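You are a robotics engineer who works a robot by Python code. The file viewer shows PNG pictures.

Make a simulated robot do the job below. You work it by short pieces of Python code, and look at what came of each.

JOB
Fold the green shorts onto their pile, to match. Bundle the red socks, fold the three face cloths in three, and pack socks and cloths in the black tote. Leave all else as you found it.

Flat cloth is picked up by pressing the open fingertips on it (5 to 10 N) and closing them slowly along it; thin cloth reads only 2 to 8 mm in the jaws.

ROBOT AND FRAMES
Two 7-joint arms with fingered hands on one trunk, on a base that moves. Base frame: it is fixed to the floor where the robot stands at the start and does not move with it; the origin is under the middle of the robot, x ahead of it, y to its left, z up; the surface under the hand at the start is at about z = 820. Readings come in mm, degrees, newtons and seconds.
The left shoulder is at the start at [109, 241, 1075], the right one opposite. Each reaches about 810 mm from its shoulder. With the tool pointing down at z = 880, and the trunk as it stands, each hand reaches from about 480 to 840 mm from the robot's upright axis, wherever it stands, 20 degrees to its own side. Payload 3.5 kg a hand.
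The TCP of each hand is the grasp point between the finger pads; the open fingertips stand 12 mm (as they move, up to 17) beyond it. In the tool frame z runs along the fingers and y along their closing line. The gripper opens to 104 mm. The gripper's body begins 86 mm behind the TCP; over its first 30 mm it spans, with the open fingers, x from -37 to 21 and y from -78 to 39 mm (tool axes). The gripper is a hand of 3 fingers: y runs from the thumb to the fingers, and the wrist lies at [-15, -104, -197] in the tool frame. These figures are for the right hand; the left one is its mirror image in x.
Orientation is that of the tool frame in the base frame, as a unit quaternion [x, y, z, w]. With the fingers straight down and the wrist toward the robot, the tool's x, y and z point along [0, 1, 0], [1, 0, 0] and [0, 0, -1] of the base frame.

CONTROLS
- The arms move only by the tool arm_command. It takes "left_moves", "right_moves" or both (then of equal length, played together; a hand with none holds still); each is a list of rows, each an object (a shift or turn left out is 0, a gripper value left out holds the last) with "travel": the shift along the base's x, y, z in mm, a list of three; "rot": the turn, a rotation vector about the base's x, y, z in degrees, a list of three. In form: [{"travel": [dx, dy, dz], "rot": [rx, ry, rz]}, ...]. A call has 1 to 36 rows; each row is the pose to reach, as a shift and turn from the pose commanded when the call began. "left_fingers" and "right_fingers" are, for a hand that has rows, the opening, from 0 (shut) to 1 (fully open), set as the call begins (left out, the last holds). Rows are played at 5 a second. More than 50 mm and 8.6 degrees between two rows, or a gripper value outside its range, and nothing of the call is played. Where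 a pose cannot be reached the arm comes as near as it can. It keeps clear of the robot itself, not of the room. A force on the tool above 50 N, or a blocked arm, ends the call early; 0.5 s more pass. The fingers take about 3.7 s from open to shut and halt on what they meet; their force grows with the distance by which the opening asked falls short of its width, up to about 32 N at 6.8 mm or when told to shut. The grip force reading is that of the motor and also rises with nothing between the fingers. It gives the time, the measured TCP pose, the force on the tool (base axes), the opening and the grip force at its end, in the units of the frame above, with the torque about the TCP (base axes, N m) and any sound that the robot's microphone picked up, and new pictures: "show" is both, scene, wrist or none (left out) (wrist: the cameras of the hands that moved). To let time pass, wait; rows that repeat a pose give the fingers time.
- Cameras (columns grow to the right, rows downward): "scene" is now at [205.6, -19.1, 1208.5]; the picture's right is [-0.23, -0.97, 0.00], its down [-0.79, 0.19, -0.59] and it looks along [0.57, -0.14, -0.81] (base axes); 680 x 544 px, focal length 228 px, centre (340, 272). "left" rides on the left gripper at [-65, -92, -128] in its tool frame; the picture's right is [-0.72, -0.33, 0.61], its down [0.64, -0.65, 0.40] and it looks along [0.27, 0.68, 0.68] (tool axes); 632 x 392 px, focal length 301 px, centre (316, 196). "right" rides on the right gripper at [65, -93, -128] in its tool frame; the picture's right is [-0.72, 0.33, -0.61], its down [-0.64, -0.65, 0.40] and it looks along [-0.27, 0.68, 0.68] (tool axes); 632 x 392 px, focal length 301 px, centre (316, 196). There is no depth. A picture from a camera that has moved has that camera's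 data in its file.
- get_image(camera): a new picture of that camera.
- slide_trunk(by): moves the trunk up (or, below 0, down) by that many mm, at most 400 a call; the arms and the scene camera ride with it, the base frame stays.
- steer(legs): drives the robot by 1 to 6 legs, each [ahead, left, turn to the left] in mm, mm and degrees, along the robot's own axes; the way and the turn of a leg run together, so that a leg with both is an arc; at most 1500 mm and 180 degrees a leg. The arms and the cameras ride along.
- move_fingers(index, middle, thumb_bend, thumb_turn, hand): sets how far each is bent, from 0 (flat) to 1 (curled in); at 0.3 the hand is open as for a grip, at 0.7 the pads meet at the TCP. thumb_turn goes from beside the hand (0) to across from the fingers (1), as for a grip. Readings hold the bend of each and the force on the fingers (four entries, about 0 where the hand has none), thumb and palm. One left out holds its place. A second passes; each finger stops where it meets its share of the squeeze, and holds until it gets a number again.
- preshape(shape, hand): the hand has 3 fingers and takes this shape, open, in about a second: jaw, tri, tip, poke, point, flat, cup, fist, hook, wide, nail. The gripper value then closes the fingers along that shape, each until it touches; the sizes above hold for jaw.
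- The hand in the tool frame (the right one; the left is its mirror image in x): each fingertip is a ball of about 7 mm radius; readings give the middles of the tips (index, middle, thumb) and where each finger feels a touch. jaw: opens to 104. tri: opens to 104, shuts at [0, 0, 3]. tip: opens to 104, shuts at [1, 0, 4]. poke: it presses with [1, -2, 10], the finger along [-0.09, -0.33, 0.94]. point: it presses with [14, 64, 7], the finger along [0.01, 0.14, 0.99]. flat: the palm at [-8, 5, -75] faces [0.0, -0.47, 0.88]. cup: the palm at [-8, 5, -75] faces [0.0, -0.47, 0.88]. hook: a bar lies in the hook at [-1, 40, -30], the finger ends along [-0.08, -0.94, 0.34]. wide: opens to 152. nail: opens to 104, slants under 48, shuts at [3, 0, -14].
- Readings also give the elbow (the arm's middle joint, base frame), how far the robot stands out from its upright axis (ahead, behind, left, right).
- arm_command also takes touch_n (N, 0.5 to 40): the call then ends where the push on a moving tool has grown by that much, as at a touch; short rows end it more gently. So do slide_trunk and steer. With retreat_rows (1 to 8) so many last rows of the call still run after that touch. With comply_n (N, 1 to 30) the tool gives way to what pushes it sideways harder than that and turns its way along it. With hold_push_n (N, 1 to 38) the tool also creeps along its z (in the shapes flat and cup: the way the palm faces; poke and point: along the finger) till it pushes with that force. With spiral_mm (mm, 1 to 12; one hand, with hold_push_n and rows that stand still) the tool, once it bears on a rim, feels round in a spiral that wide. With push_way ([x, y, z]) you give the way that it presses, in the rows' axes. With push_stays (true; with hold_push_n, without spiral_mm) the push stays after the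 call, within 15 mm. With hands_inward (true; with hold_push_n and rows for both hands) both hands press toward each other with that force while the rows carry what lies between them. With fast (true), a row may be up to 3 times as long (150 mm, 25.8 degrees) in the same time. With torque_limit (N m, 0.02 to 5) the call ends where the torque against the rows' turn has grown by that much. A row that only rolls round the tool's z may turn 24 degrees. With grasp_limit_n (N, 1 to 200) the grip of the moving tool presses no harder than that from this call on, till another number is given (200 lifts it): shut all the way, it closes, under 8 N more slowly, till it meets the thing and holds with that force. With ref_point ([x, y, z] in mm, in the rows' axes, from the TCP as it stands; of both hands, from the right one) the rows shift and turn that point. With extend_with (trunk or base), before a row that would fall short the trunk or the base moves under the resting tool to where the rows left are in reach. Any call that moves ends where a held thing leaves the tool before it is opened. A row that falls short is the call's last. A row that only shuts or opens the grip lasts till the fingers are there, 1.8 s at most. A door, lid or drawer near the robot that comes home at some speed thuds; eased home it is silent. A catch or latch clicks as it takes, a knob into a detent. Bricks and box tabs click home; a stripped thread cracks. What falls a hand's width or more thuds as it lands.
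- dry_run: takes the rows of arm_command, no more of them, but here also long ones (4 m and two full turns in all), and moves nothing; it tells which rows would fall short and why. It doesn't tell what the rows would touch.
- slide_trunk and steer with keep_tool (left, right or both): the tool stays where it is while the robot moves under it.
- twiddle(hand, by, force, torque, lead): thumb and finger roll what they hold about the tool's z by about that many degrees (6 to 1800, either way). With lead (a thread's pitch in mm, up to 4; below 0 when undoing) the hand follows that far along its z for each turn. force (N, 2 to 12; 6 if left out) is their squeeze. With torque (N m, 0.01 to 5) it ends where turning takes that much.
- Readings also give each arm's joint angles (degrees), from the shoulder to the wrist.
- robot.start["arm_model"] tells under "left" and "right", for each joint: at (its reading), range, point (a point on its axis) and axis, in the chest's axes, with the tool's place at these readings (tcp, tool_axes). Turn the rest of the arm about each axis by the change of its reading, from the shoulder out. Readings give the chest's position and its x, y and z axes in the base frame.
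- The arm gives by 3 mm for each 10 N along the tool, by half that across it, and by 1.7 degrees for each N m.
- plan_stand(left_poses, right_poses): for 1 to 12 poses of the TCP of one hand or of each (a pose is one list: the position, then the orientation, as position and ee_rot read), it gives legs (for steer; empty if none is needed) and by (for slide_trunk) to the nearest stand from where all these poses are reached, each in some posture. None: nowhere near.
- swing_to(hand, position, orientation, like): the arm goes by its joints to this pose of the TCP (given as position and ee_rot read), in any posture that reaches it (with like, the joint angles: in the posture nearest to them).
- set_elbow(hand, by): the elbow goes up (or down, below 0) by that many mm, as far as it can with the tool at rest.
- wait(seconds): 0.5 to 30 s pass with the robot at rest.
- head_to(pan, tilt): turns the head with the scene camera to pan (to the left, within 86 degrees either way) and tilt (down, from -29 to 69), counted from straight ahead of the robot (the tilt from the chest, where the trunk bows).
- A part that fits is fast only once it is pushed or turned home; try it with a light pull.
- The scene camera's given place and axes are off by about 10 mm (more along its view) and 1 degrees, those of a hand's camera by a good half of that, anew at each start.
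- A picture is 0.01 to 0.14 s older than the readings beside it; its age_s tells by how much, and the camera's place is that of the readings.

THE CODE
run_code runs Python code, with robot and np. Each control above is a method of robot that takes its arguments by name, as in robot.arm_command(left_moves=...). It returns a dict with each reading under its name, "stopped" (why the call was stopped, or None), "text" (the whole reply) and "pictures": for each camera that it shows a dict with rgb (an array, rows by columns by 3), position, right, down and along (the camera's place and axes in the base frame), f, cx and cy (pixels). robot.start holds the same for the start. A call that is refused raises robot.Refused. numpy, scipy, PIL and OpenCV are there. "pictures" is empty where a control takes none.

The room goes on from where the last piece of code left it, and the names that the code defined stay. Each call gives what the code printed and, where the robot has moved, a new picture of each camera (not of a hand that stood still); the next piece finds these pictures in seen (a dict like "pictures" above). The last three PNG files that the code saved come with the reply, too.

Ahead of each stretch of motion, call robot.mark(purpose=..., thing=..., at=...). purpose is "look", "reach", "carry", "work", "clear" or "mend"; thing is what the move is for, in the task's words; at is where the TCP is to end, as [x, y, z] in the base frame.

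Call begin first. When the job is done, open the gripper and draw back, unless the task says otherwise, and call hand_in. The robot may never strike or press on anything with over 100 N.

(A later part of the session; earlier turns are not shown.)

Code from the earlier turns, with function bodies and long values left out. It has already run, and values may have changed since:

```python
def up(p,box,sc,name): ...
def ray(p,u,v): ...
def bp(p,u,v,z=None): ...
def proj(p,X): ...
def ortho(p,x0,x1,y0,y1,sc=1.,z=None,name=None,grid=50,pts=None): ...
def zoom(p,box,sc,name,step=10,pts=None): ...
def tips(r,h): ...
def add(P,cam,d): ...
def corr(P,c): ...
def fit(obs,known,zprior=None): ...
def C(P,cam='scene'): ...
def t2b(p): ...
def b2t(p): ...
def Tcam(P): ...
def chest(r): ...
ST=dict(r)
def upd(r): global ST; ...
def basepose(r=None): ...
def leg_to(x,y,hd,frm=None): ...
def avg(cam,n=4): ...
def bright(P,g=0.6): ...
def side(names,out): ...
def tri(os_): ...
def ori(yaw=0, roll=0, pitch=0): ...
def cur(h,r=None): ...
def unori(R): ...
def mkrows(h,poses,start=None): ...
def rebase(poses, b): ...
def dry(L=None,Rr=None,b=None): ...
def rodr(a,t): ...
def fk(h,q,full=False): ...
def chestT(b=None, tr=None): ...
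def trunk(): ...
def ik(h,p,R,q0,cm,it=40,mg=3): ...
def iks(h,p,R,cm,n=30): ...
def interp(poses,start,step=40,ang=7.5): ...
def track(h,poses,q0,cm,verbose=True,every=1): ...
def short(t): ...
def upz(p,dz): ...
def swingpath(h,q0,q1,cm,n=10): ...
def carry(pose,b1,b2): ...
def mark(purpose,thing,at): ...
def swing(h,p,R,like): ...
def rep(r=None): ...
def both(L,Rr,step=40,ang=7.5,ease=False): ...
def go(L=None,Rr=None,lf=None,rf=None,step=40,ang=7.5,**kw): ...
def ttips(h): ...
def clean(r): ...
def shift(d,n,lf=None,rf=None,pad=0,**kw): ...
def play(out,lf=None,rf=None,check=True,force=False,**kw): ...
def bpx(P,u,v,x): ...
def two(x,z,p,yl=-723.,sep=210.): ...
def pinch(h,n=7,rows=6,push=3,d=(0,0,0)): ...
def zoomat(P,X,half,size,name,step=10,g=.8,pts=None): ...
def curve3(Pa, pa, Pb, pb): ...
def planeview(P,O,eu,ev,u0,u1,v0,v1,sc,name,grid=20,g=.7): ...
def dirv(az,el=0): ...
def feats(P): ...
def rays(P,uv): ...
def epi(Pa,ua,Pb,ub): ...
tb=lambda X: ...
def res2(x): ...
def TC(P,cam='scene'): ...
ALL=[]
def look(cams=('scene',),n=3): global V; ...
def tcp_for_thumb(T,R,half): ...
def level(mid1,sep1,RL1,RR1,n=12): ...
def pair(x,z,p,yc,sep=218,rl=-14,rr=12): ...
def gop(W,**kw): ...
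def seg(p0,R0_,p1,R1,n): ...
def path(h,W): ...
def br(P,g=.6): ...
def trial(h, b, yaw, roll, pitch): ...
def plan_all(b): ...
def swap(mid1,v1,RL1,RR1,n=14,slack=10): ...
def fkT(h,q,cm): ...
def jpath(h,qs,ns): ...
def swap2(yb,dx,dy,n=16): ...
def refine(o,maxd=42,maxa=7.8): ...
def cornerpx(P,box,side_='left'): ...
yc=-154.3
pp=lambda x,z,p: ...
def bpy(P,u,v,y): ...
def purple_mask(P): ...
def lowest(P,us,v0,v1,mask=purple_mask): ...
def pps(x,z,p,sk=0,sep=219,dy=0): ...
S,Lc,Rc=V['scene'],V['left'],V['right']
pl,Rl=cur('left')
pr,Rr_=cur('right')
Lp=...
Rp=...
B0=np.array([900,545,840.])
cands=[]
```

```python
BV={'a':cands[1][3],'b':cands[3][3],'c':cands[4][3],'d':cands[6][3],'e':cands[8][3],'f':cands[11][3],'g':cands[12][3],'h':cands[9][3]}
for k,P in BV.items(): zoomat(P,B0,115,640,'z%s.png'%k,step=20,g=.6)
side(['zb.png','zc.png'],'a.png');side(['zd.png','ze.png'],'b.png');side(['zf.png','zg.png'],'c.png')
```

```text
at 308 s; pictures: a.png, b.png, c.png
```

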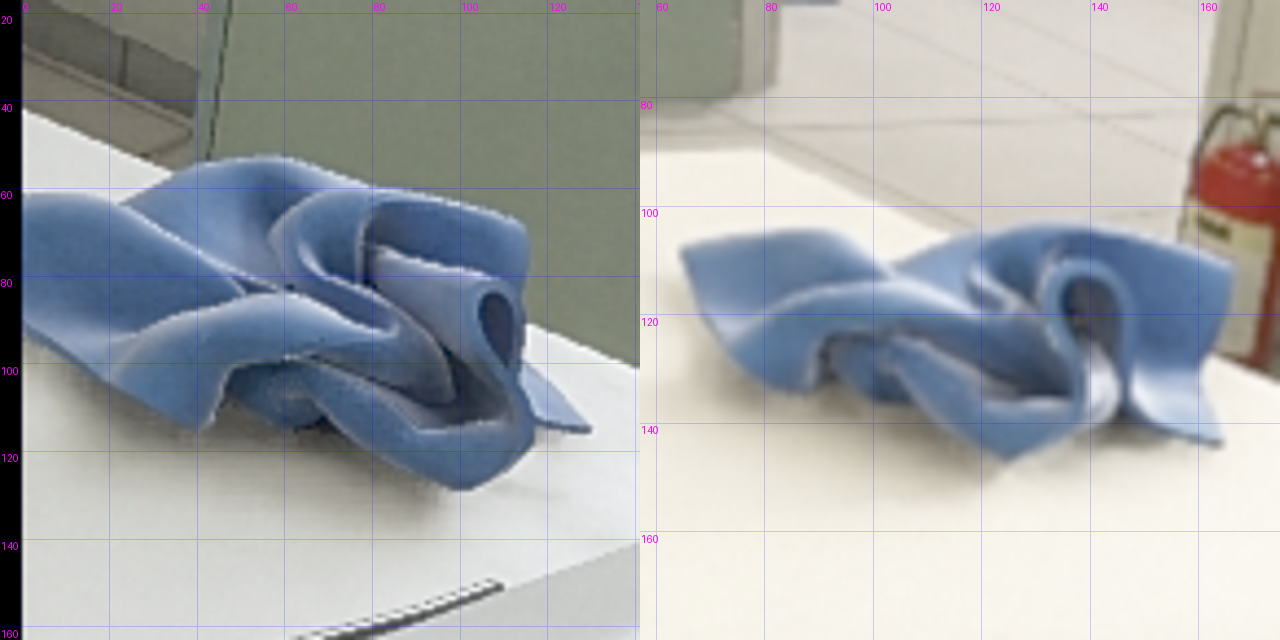

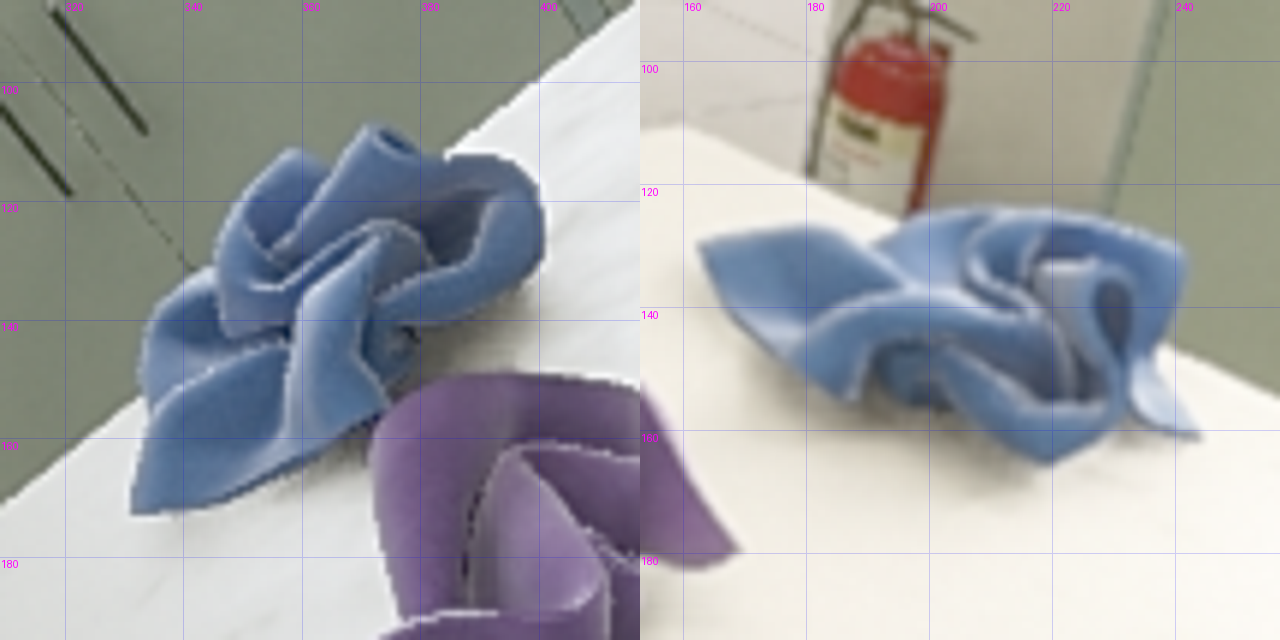

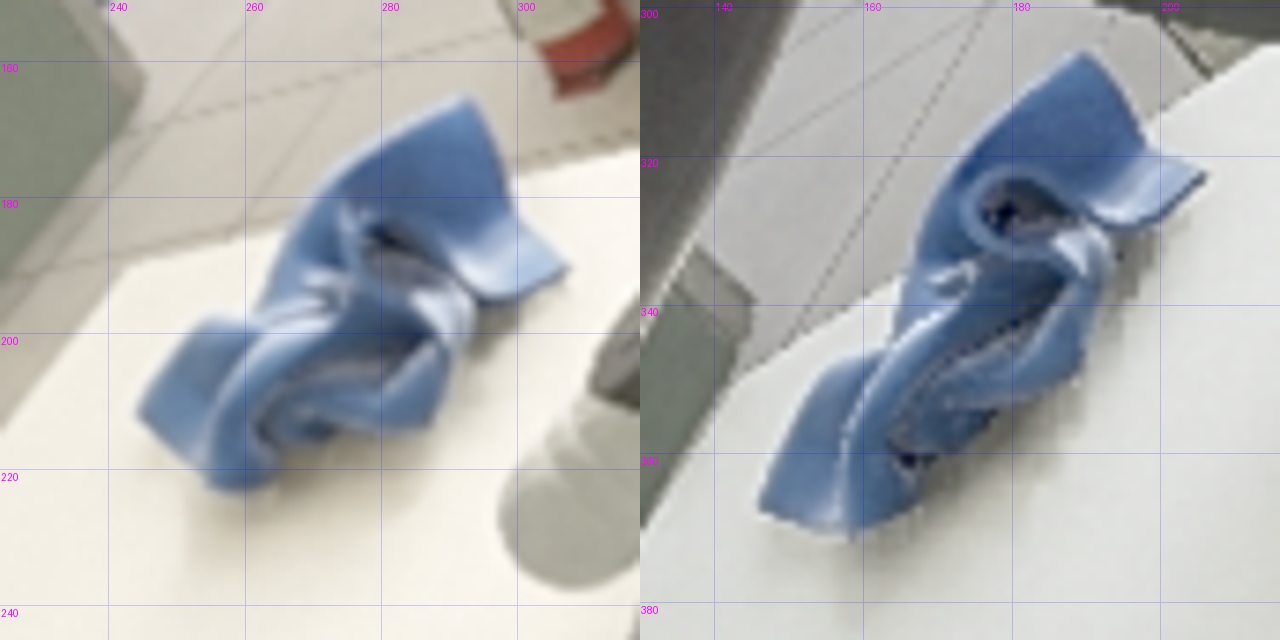

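```python
b=BV
print('P',tri([(b['d'],(331,172.3)),(b['e'],(162,129.5)),(b['c'],(64.5,107.5)),(b['f'],(244,211.5)),(b['g'],(146,367))]))
print('P de',tri([(b['d'],(331,172.3)),(b['e'],(162,129.5))]))
print('Q',tri([(b['b'],(130,115.3)),(b['e'],(244,161)),(b['c'],(165,143.5)),(b['f'],(307.5,190.5)),(b['g'],(206,323))]))
print('near edge',curve3(b['d'],[(338,172.5),(345,171.5),(352,168),(360,163.5),(368,160),(374,155.5)],b['e'],[(162,129.5),(164,135),(167,141),(173,146),(180,151),(187,155.5),(190,150)]))
print('far edge',curve3(b['e'],[(168,128),(175,127),(182,127),(188,131),(194,135)],b['d'],[(331,172.3),(332.5,164),(335,156),(339,152),(346,148),(357,144.5)]))
print('top far',tri([(b['b'],(115,68)),(b['c'],(166,111)),(b['f'],(292,165.5)),(b['g'],(189.5,306.5))]))
print('loop',tri([(b['b'],(107,81)),(b['c'],(139,110)),(b['d'],(373,107))]))
print('near right',tri([(b['b'],(101,128.5)),(b['c'],(124.5,146.5)),(b['f'],(287,213.5))]))
```

```text
P (array([882.4, 640.8, 829.9]), [2.0441253194342854, 0.2847561576438968, 0.6242504244645978, 1.3225736470839269, 0.16068679013894255])
P de (array([883.6, 641.5, 832. ]), [0.8876080602469095, 0.8718852855431776])
Q (array([934.2, 461.4, 821.8]), [0.8321611570397064, 0.41394085075424936, 0.8440674762410607, 0.9300986962116047, 0.35948941120941635])
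near edge [[871.5 628.9 828.8   0. ]
 [861.  615.2 825.3   0.1]
 [841.6 598.1 830.5   0.1]
 [830.4 579.7 832.7   0. ]
 [833.9 563.3 826.6   0.1]
 [820.6 549.2 832.6   0. ]]
far edge [[ 899.8  639.   832.1    0. ]
 [ 912.   630.7  836.3    0. ]
 [ 862.7  585.2  864.7    0. ]
 [ 873.7  576.7  857.5    0. ]
 [1035.5  649.   784.5    0. ]]
top far (array([1002.1,  515.4,  863.4]), [1.2820597520400991, 0.6652424568086159, 0.846408079585453, 0.09158479068712957])
loop (array([888. , 494.3, 888. ]), [2.5896614075578284, 1.0178875315607483, 0.9998228785309352])
near right (array([850.2, 482. , 825.2]), [0.7138830696454446, 0.252840734008117, 0.6008994024028448])
at 308 s; pictures: none, as the robot has not moved
```

```python
Qb=ori(-32,0,16)
gb=tcp_for_thumb([866,636,829.5],Qb,23);print(gb)
for bb in ((20,480,-25),(15,520,-25),(0,520,-30),(25,440,-20)):
    p,R=carry(cur('left'),basepose(),bb)
    top=carry((np.array([570,30,1250.]),ori(0,0,50)),(0,0,0),bb)
    P1=seg(p,R,gb+[-15,0,60],Qb,12)+seg(gb+[-15,0,60],Qb,gb,Qb,3)+seg(gb,Qb,gb+[-30,-20,110],ori(-30,0,25),3)+seg(gb+[-30,-20,110],ori(-30,0,25),top[0],top[1],12)
    q,w=track('left',P1[:15],ST['left_joint angles'],chestT(bb),verbose=False)
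    print(bb,np.round(p),np.round(q),round(w),short(dry(P1,b=bb))[:160])
```

```text
[884.2 624.6 838.2]
(20, 480, -25) [638. 405. 986.] [ 97.  54. -96.  47. 119. -29. -30.] 0 every row is in reach
(15, 520, -25) [633. 445. 986.] [ 98.  49. -97.  46. 113. -27. -23.] 0 every row is in reach
(0, 520, -30) [610. 391. 986.] [ 97.  56. -97.  45. 118. -28. -28.] 0 every row is in reach
(25, 440, -20) [648. 419. 986.] [ 95.  47. -90.  37. 124. -34. -41.] 0 every row is in reach
at 308 s; pictures: scene
```

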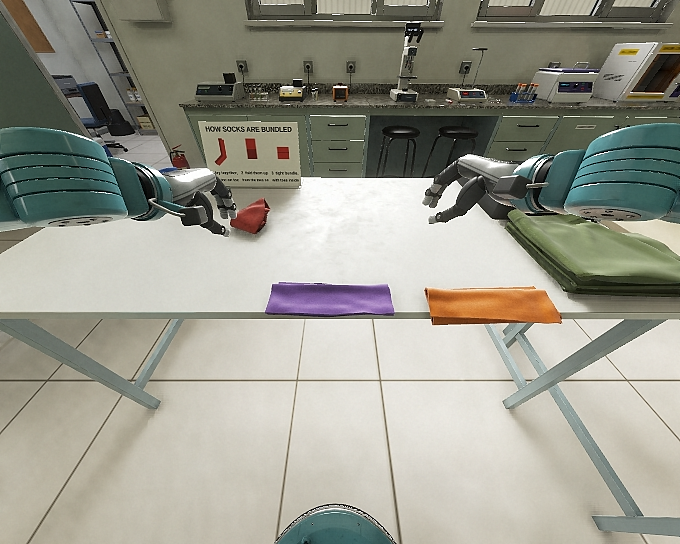

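```python
mark('reach','blue face cloth',gb)
r=upd(robot.steer(legs=[leg_to(15,505,-25)]));print(clean(r))
rep()
look(('scene','left'),n=4);VB=V
Pc=np.array([885,620,835.])
zoomat(V['scene'],Pc,75,900,'a.png',g=.7)
print(proj(V['left'],Pc[None]))
```

```text
[]
left [631.9 428.8 985.6] [-26.   -4.7  21.8] w 22.7 gf 0.0 F [ 1.2 -1.7 -1. ] q [ 121.   56. -100.  124.   44.  -65.   81.] elb [ 477.  811. 1131.]
right [ 474.6   88.2 1009.5] [-25.5  24.7  22.2] w 24.1 gf 0.0 F [ 0.1 -0.7  0.8] q [ 135.   61. -116.  122.   48.  -39.   90.] elb [  35.  -49. 1154.]
base [  8.3 505.8 -25.1] trunk [  89.8 1084.4   14.2] [-178.0, 576.0] clock 312.1
(array([[216.7, 373.3]]), array([416.7]))
at 312 s; pictures: scene, right, left, a.png
```

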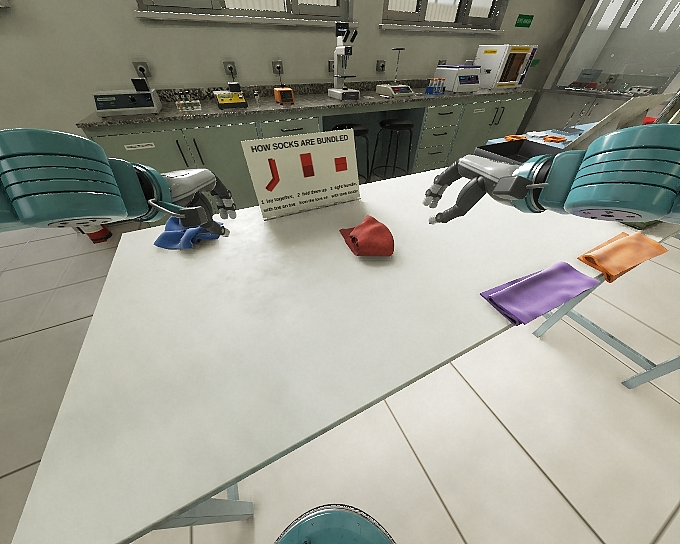

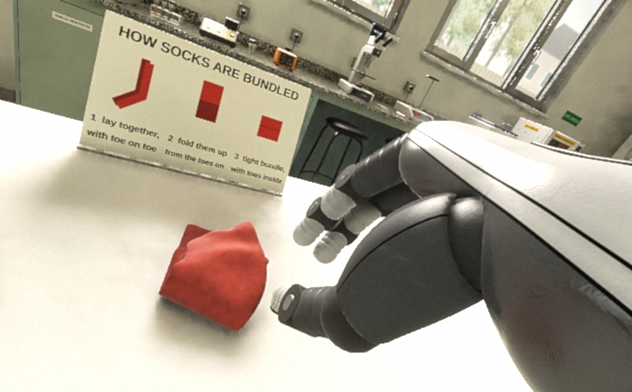

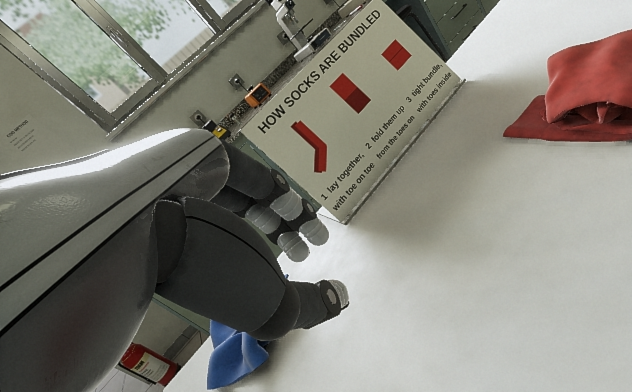

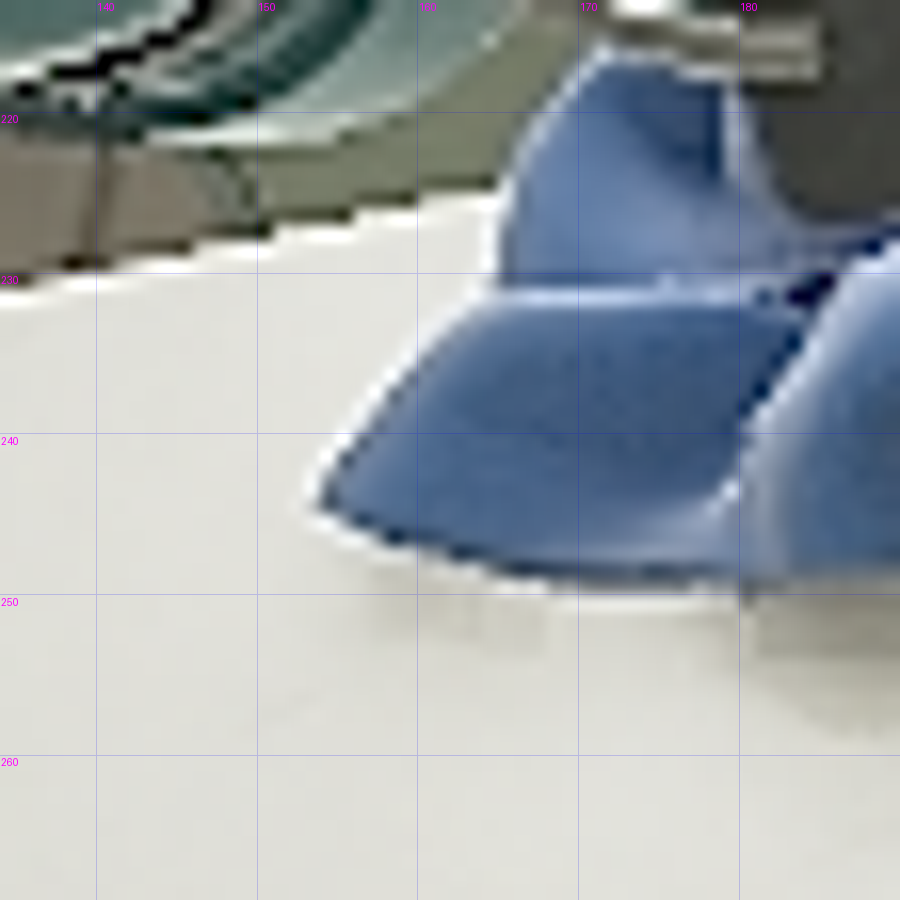

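```python
S=VB['scene'];print('P',tri([(S,(153.7,244.5)),(VB['left'],(207,389))]),bp(S,153.7,244.5,829))
pre=gb+[-28,16,42]
mark('reach','blue face cloth',pre)
play({'left':path('left',[([800,625,935],ori(-31,0,18),7),(pre,Qb,3)])},lf=.30)
rep()
look(('scene','left'),n=4)
zoom(br(V['left'],.6),(240,120,520,392),4,'a.png',step=20)
```

```text
P (array([872.8, 636.9, 839.1]), [0.36116760402978765, 0.632519838709337]) [892.5 644.1 829. ]
left [856.2 640.8 879.9] [-32.1  -0.2  15.9] w 29.2 gf 0.0 F [ 1.2 -1.2 -1.7] q [ 106.   60. -101.   61.  106.  -29.  -13.] elb [ 473.  830. 1079.]
right [ 474.8   88.9 1009.7] [-25.5  24.7  22.2] w 24.1 gf 0.0 F [-0.1 -0.9  0.8] q [ 135.   61. -116.  122.   48.  -39.   90.] elb [  36.  -49. 1154.]
base [  8.6 506.1 -25.1] trunk [  89.7 1084.5   14.2] [-178.0, 576.0] clock 314.7
at 315 s; pictures: scene, left, a.png
```

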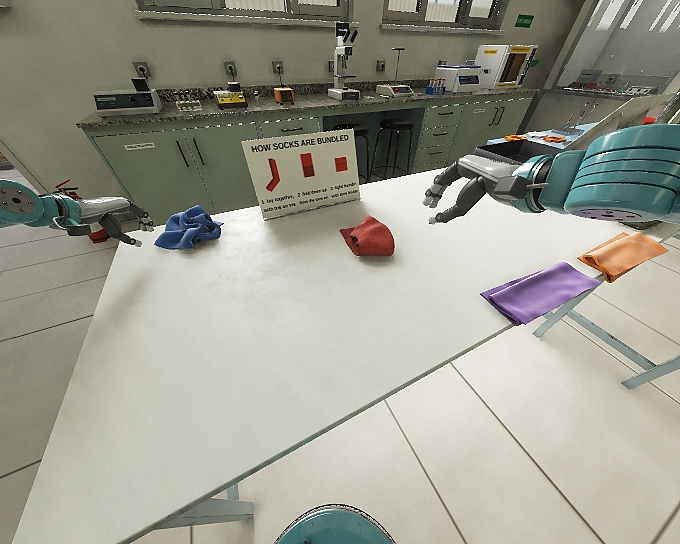

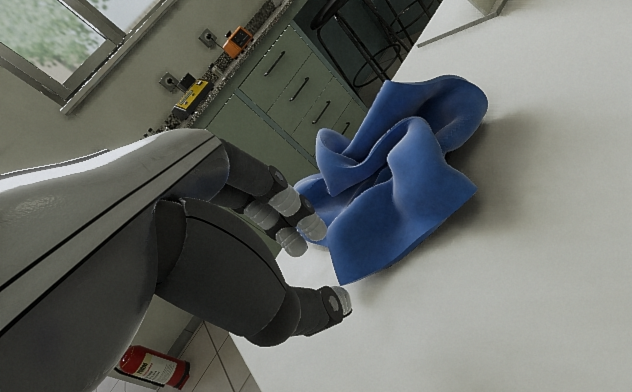

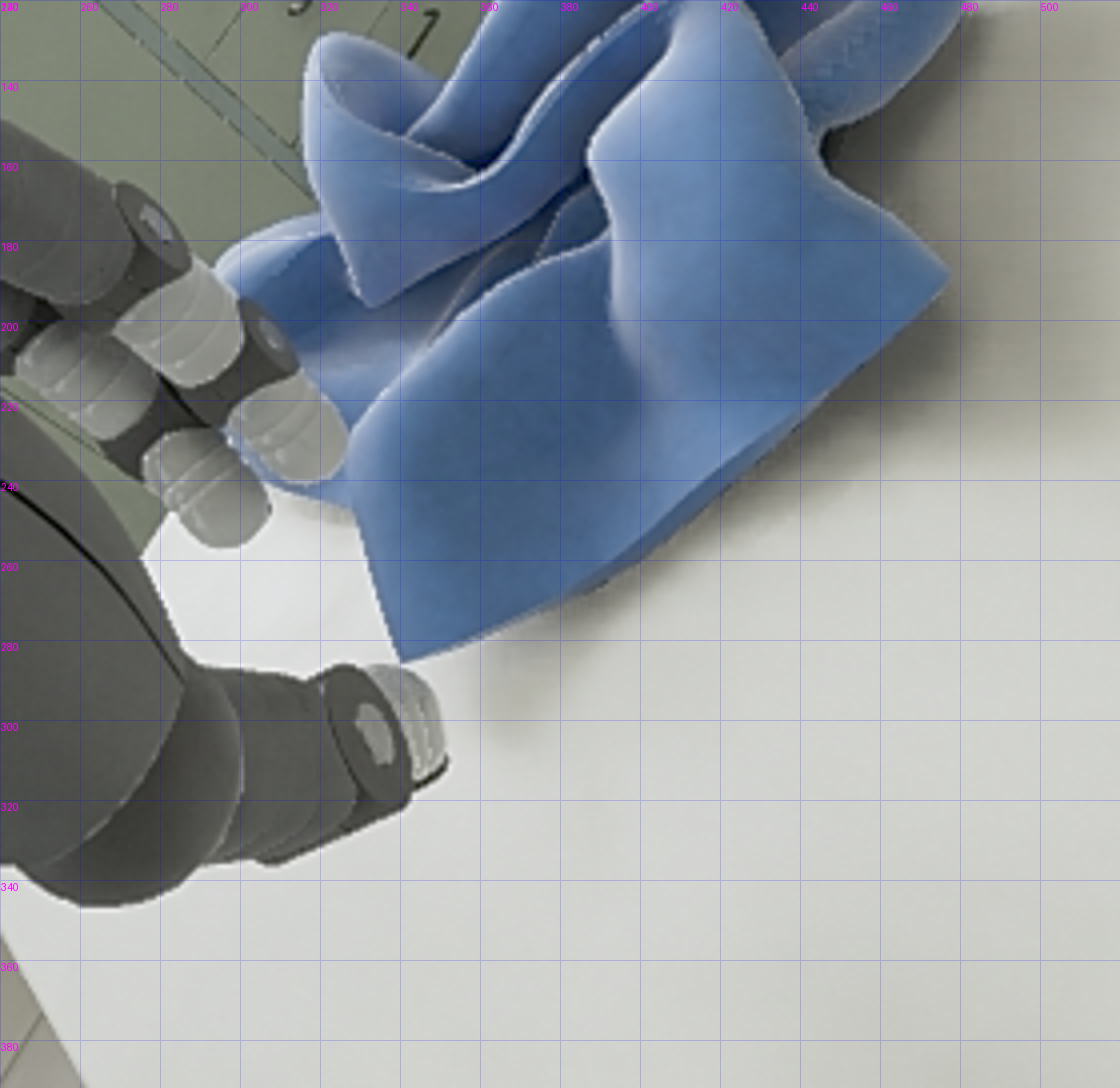

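```python
Lc=V['left'];L0=VB['left'];S=V['scene']
zoom(br(L0,.6),(190,310,290,392),10,'a.png',step=10)
print(Lc['position'],L0['position'],S['position'])
print('P',tri([(Lc,(340,285.5)),(L0,(207,389))]),tri([(Lc,(340,285.5)),(S,(153.7,244.5))]))
print('P old',tri([(Lc,(340,285.5)),(BV['e'],(162,129.5)),(BV['d'],(331,172.3))]))
for z in (826,830,834): print(z,bp(Lc,340,285.5,z))
```

```text
[714.7 650.  980.6] [ 484.7  437.5 1077.9] [ 208.5  401.6 1211.5]
P (array([886. , 643.6, 830. ]), [0.049959425973654395, 0.0274272328231965]) (array([885.4, 643. , 831.9]), [1.8228108742576659, 0.45962462105167157])
P old (array([885.4, 642.7, 831. ]), [1.4591790074200814, 0.8047854260856826, 1.0514695152434397])
826 [890.5 643.5 826. ]
830 [886.  643.6 830. ]
834 [881.4 643.8 834. ]
at 315 s; pictures: a.png
```

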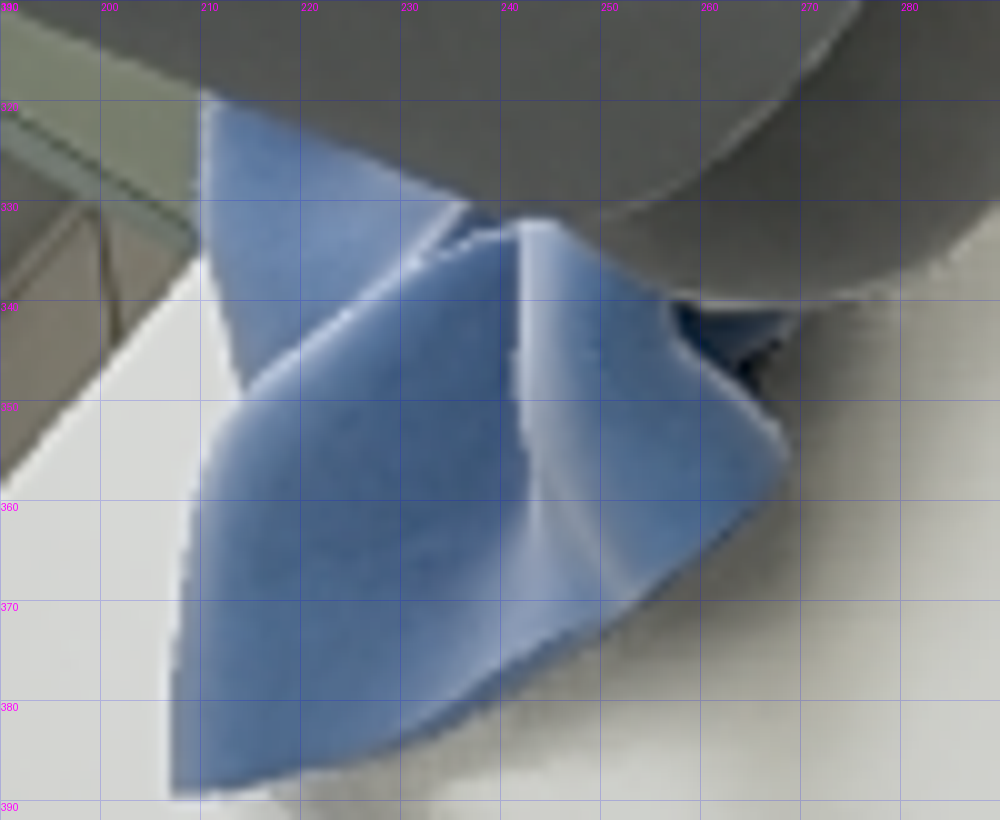

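```python
print('near',curve3(Lc,[(350,283),(360,280),(375,274),(390,268),(410,253),(440,226),(477,189)],L0,[(207,389.7),(213,389),(222,386.5),(232,383.5),(240,377.5),(250,373),(260,365),(269,356)]))
print('far',curve3(Lc,[(336,272),(332,258),(328,245),(327,232),(335,219),(350,203),(370,187),(391,180)],L0,[(207,389.7),(207,380),(208.5,368),(210.5,356),(214,349),(223,342),(232,336),(241,333)]))
print('far e',curve3(Lc,[(336,272),(332,258),(328,245),(327,232),(335,219),(350,203),(370,187)],BV['e'],[(162,129.5),(168,128),(175,127),(182,127),(188,131),(194,135),(198,137)]))
```

```text
near [[880.4 638.4 828.1   0.1]
 [880.7 632.5 820.9   0. ]
 [896.9 619.4 794.2   0. ]
 [867.  614.3 814.8   1.6]
 [844.5 603.7 830.2   1.6]
 [818.2 590.1 850.2   0. ]
 [785.8 585.1 881.8   0.1]]
far [[890.8 637.1 835.6   0.1]
 [898.8 629.7 839.2   0.1]
 [907.6 622.4 842.4   0.1]
 [913.9 613.7 845.4   0. ]
 [902.9 603.9 853.    0. ]
 [901.  586.8 850.4   0. ]
 [893.  569.  848.    0. ]
 [828.3 587.3 887.1   0.2]]
far e [[893.1 636.9 833.7   0.1]
 [900.7 629.5 837.7   0. ]
 [910.1 622.1 840.6   0.1]
 [938.  609.3 829.    0. ]
 [948.3 592.8 822.2   0. ]
 [925.5 578.5 833.2   0.5]
 [898.6 566.4 843.8   0. ]]
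at 315 s; pictures: none, as the robot has not moved
```

```python
Qb=ori(-50,0,17)
gb=tcp_for_thumb([871,639.5,830],Qb,21);print(gb)
mark('reach','blue face cloth',gb)
play({'left':path('left',[(gb+[-5,5,13],Qb,3),(gb,Qb,2)])},lf=.26,touch_n=6)
rep();print(ttips('left'),ST['left_finger forces'])
look(('left',),n=3)
zoom(br(V['left'],.6),(260,160,460,350),6,'a.png',step=20)
```

```text
[883.4 624.7 838.5]
DRY: left hand would fall short: row 3, 4, 5 (row 3: the arm is stretched; short by 3.0 mm and 1.0 degrees; the last pose is in reach with the trunk moved by -150.0 mm; with extend_with the robot looks for a place from which the rows are in reach)
left fingertips at the last pose, as now bent (base frame): [[1059.0, 205.0, 842.0], [1075.0, 211.0, 841.0], [1051.0, 250.0, 829.0]]
Traceback (most recent call last):
  File "code139", line 4, in <module>
    play({'left':path('left',[(gb+[-5,5,13],Qb,3),(gb,Qb,2)])},lf=.26,touch_n=6)
    ~~~~^^^^^^^^^^^^^^^^^^^^^^^^^^^^^^^^^^^^^^^^^^^^^^^^^^^^^^^^^^^^^^^^^^^^^^^^
  File "code21", line 17, in play
    if not force: raise RuntimeError('not played')
                  ^^^^^^^^^^^^^^^^^^^^^^^^^^^^^^^^
RuntimeError: not played
at 315 s; pictures: scene
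```

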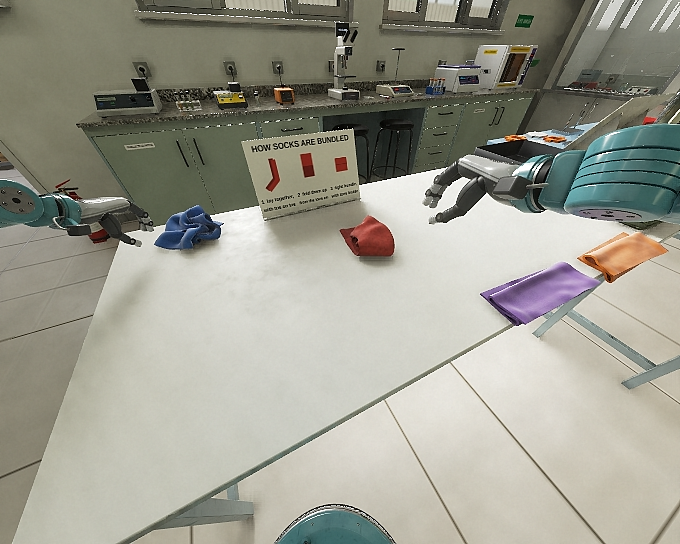

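```python
Qb=ori(-44,0,18)
gb=tcp_for_thumb([869,638,830],Qb,21);print(gb)
mark('reach','blue face cloth',gb)
play({'left':path('left',[(gb+[-5,5,13],Qb,3),(gb,Qb,2)])},lf=.26,touch_n=6)
rep();print(ttips('left'),ST['left_finger forces'])
look(('left',),n=3)
zoom(br(V['left'],.6),(260,160,460,350),6,'a.png',step=20)
```

```text
[882.8 624.7 838.9]
left [883.  625.4 839.3] [-43.7   0.   18.1] w 26.6 gf 0.1 F [-0.2 -0.3  0.7] q [ 92.  44. -79.  26. 130. -44. -60.] elb [ 500.  752. 1033.]
right [ 474.9   89.  1009.7] [-25.5  24.7  22.2] w 24.1 gf 0.1 F [-0.2 -1.   0.6] q [ 135.   61. -116.  122.   48.  -39.   90.] elb [  36.  -49. 1154.]
base [  8.6 506.1 -25.1] trunk [  89.6 1084.5   14.2] [-178.0, 576.0] clock 317.4
[[893.8 607.3 841.7]
 [905.4 618.3 840.6]
 [869.7 638.6 830. ]] [0.1, 0.0, 0.1, 0.1, 0.2, 0.0]
at 317 s; pictures: scene, left, a.png
```

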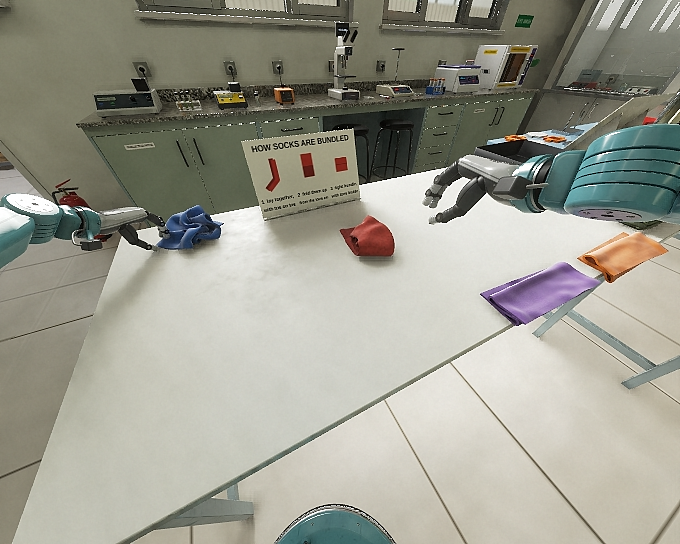

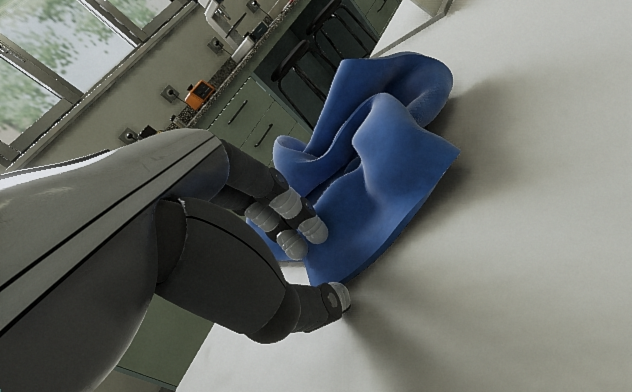

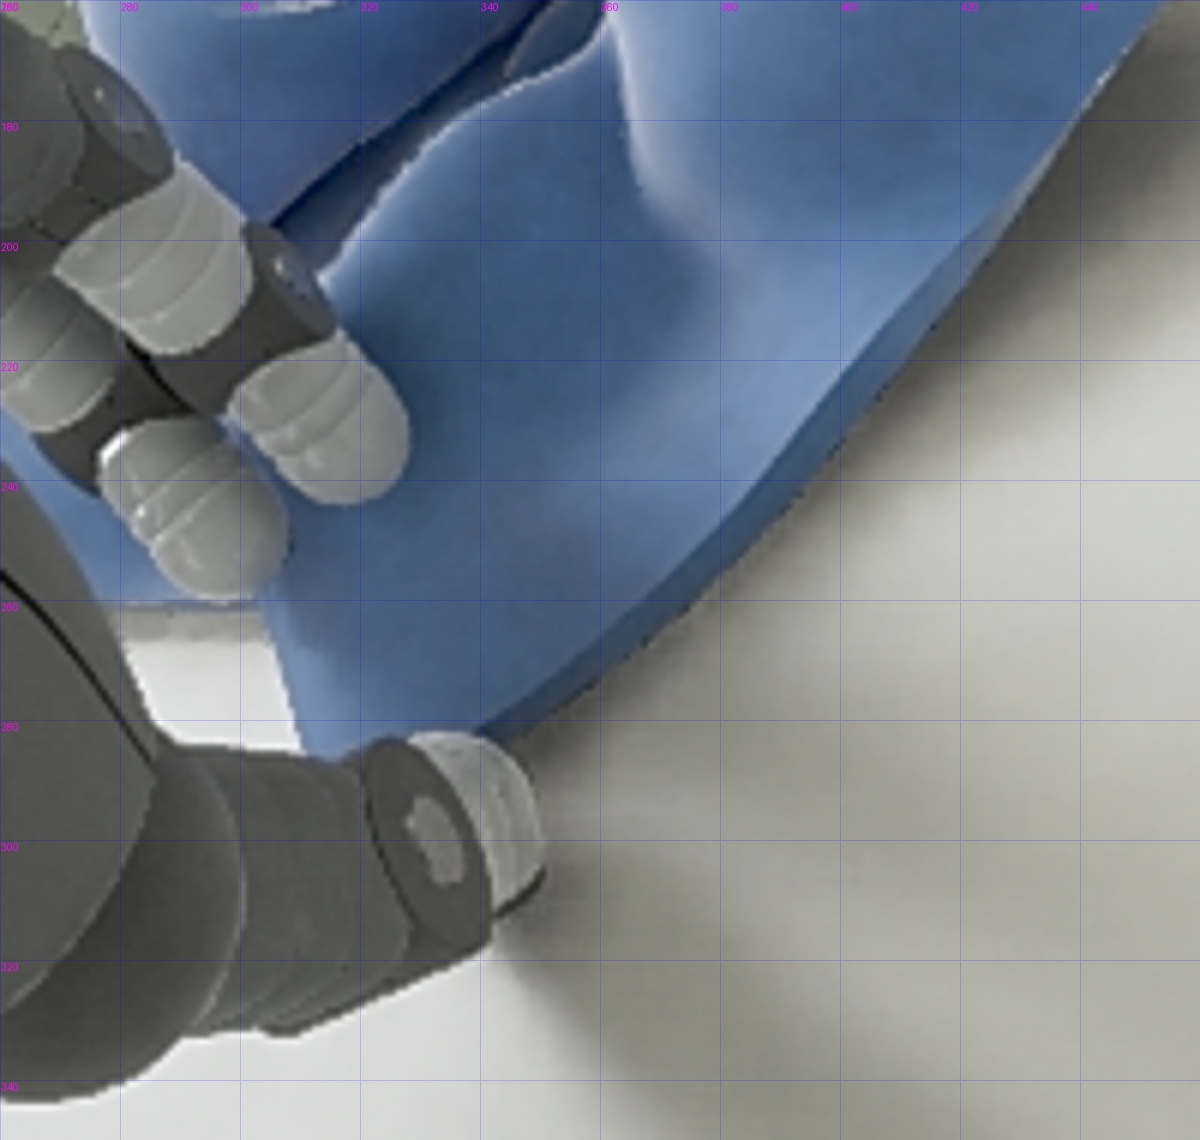

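```python
A_=cur('left')[1].as_matrix()
shift({'left':-7*A_[:,1]-3*A_[:,0]+[0,0,-1]},3,lf=0,pad=1)
rep();print(ttips('left'))
look(('left',),n=2)
zoom(br(V['left'],.6),(260,160,460,350),6,'a.png',step=20)
```

```text
left [876.1 627.8 836.2] [-43.7   0.   18.1] w 0.0 gf 0.0 F [ 0.2 -0.1  0.5] q [ 90.  48. -80.  34. 129. -41. -56.] elb [ 494.  772. 1031.]
right [ 474.8   88.9 1009.6] [-25.5  24.7  22.2] w 24.1 gf 0.1 F [-0.1 -0.7  1.1] q [ 135.   61. -116.  122.   48.  -39.   90.] elb [  36.  -49. 1154.]
base [  8.6 506.1 -25.1] trunk [  89.7 1084.5   14.2] [-178.0, 576.0] clock 318.7
[[874.5 620.9 833.2]
 [887.2 632.  833. ]
 [870.5 633.1 830.1]]
at 319 s; pictures: scene, left, a.png
```

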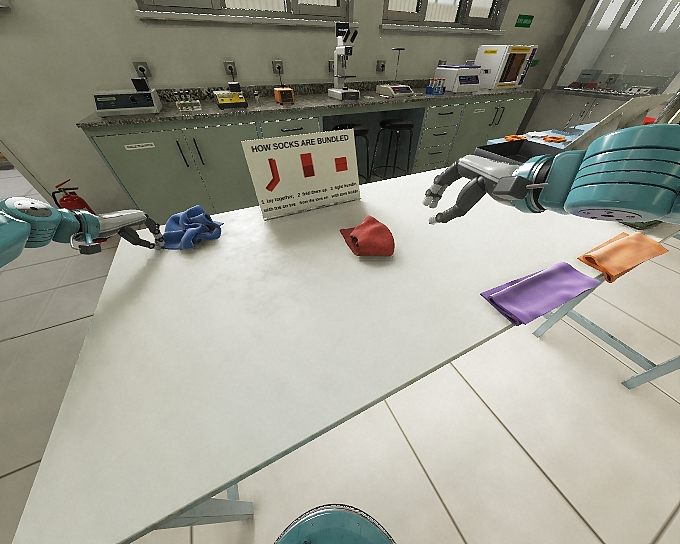

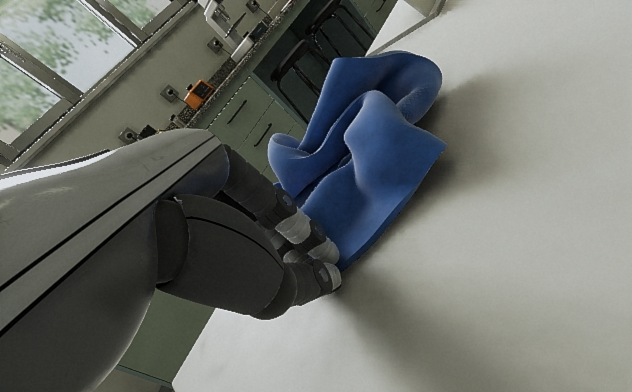

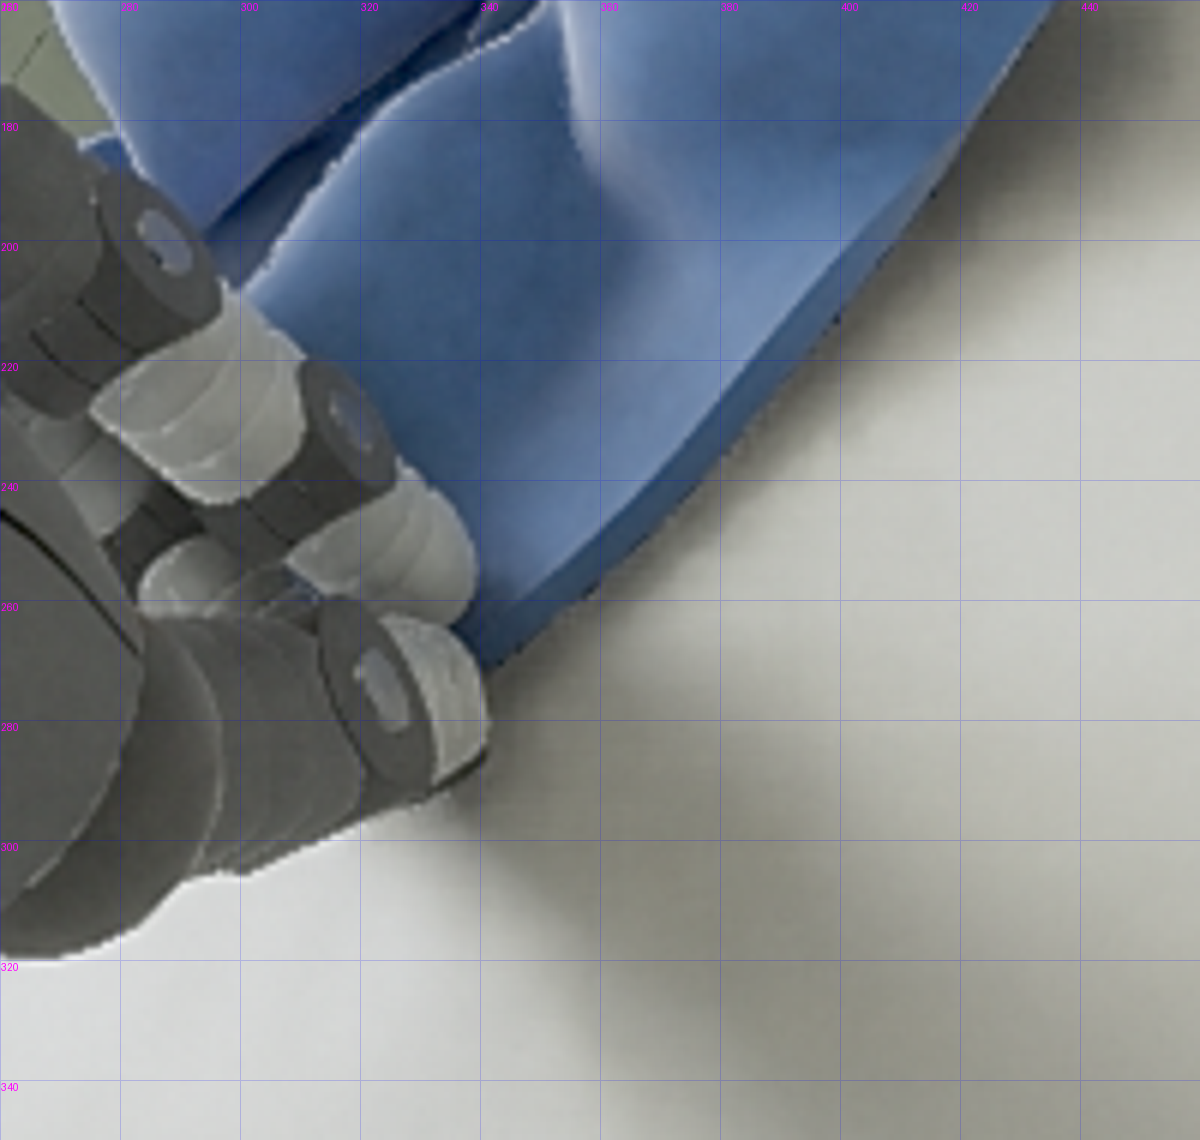

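```python
Qb=ori(-46,12,5)
gb=tcp_for_thumb([866,635.5,831],Qb,21.5);print(gb)
p0,R0_=cur('left')
mark('mend','blue face cloth',gb)
P=path('left',[(p0+[-2,2,20],ori(-45,4,14),2),(gb+[0,0,24],Qb,3),(gb,Qb,3)])
track('left',P,ST['left_joint angles'],chestT(),every=3)
play({'left':P},lf=.27)
rep();print(ttips('left'),ST['left_finger forces'])
look(('left',),n=2)
zoom(br(V['left'],.6),(260,160,460,350),6,'a.png',step=20)
```

```text
[880.4 619.9 835.3]
l 0 [875.1 628.8 846.2] [-44.4   2.   16.1] [ 93.4  49.  -83.8  37.  124.8 -40.3 -51.5] err 0 0 elb [ 494.2  776.4 1041.6]
l 3 [878.3 623.2 858.3] [-45.8   9.4   8. ] [100.9  46.  -93.8  38.2 113.1 -41.7 -40.7] err 0 0 elb [ 501.4  759.8 1064.4]
l 6 [880.4 619.9 843.3] [-46.  12.   5.] [100.6  43.1 -96.1  35.8 110.5 -41.3 -39.5] err 0 0 elb [ 504.9  745.1 1061.4]
l 7 [880.4 619.9 835.3] [-46.  12.   5.] [ 99.5  42.7 -95.8  35.1 111.  -40.6 -40.3] err 0 0 elb [ 505.   743.4 1057.2]
left [880.9 619.8 837.2] [-46.3  12.1   5.4] w 26.6 gf 0.0 F [-0.1  0.2  4.2] q [100.  43. -98.  35. 114. -40. -41.] elb [ 505.  743. 1060.]
right [ 474.6   88.9 1009.8] [-25.5  24.7  22.2] w 24.1 gf 0.0 F [ 0.2 -0.5  0.4] q [ 135.   61. -116.  122.   48.  -39.   90.] elb [  36.  -49. 1154.]
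base [  8.6 506.1 -25.1] trunk [  89.4 1084.3   14.2] [-178.0, 576.0] clock 320.7
[[891.5 600.9 834.3]
 [904.  612.8 838.6]
 [866.6 635.4 832.3]] [0.0, 0.1, 0.1, 0.0, 0.0, 0.1]
at 321 s; pictures: scene, left, a.png
```

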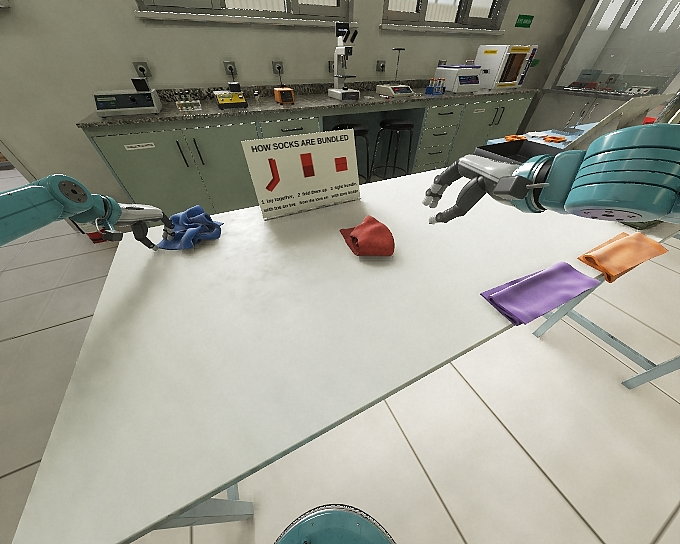

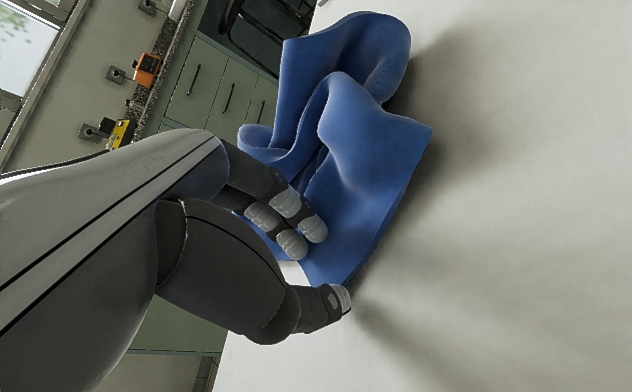

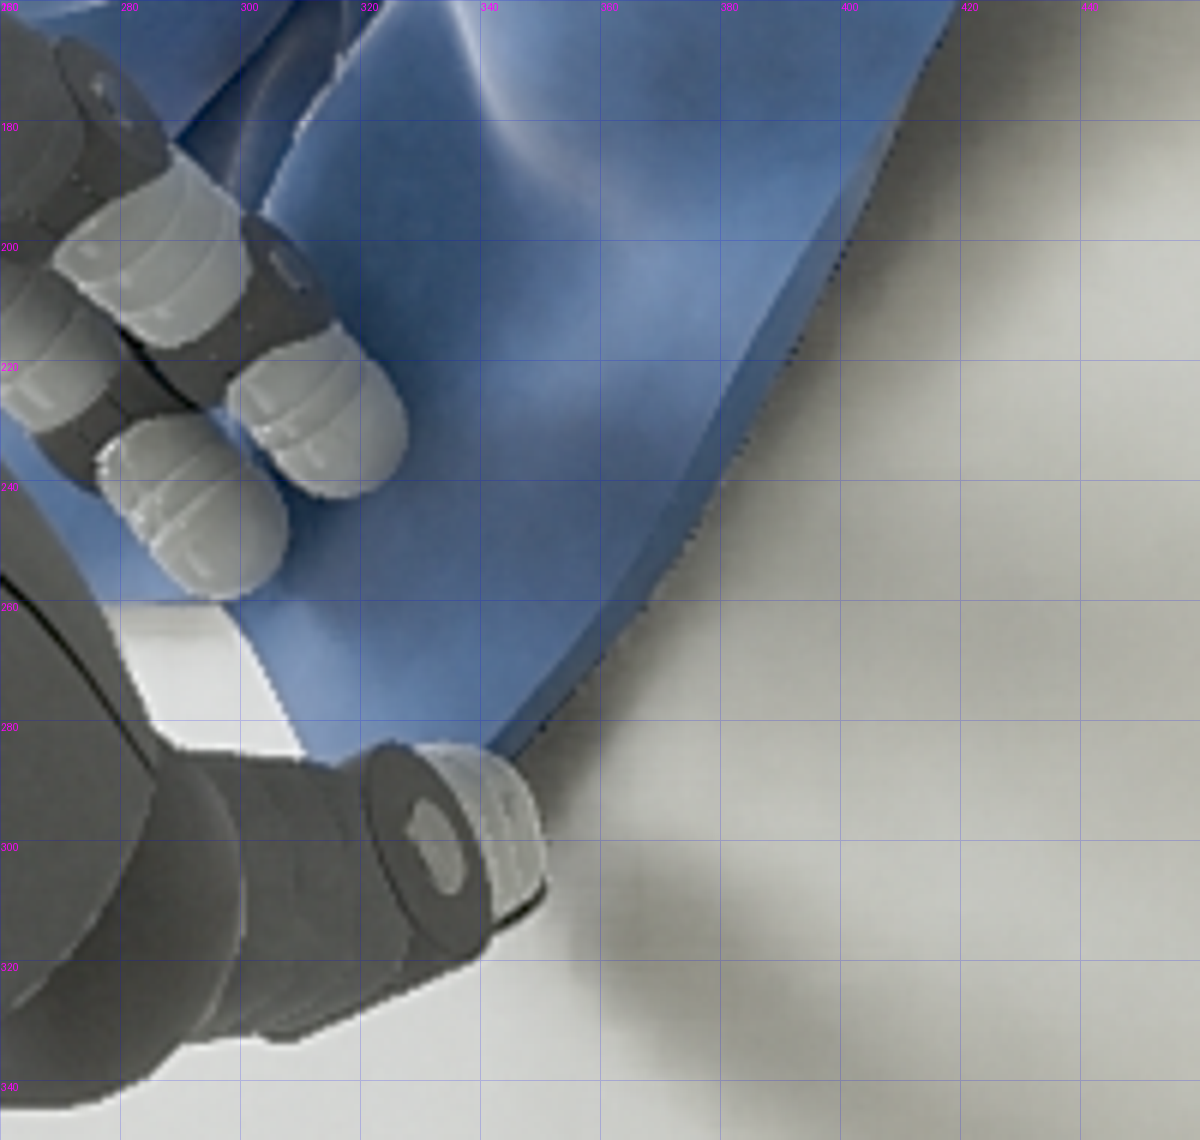

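```python
p0,R0_=cur('left');d_=np.array([np.cos(np.radians(-46)),np.sin(np.radians(-46)),0])
play({'left':path('left',[(p0+[0,0,-1.2],ori(-46,12,8.5),1),(p0+[0,0,-1.2],ori(-46,12,8.5),1)])},hold_push_n=6)
print(ttips('left'),b2t(ST['left_ft_force']))
p0,R0_=cur('left')
play({'left':path('left',[(p0-6*d_+[0,0,-0.5],ori(-46,12,13),4),(p0-6*d_+[0,0,-.5],ori(-46,12,13),1)])},lf=0,hold_push_n=6)
rep();print(ttips('left'))
look(('left',),n=2)
zoom(br(V['left'],.6),(260,160,460,350),6,'a.png',step=20)
```

```text
[[891.5 600.7 834.4]
 [903.7 612.9 838.6]
 [866.4 634.8 830.3]] [0.7 0.5 5.4]
left [877.1 622.9 835.9] [-45.9  12.   13.2] w 0.0 gf 11.4 F [ 0.4 -0.8  7.9] q [ 98.  51. -96.  48. 114. -30. -39.] elb [ 492.  786. 1053.]
right [ 474.3   88.9 1009.8] [-25.5  24.7  22.2] w 24.1 gf 0.0 F [ 0.2 -0.5  1. ] q [ 135.   61. -116.  122.   48.  -39.   90.] elb [  36.  -49. 1153.]
base [  8.6 506.1 -25.1] trunk [  89.2 1084.3   14.2] [-178.0, 576.0] clock 323.0
[[882.2 610.7 832.9]
 [889.6 626.2 834.3]
 [874.2 628.1 830.9]]
at 323 s; pictures: scene, left, a.png
```

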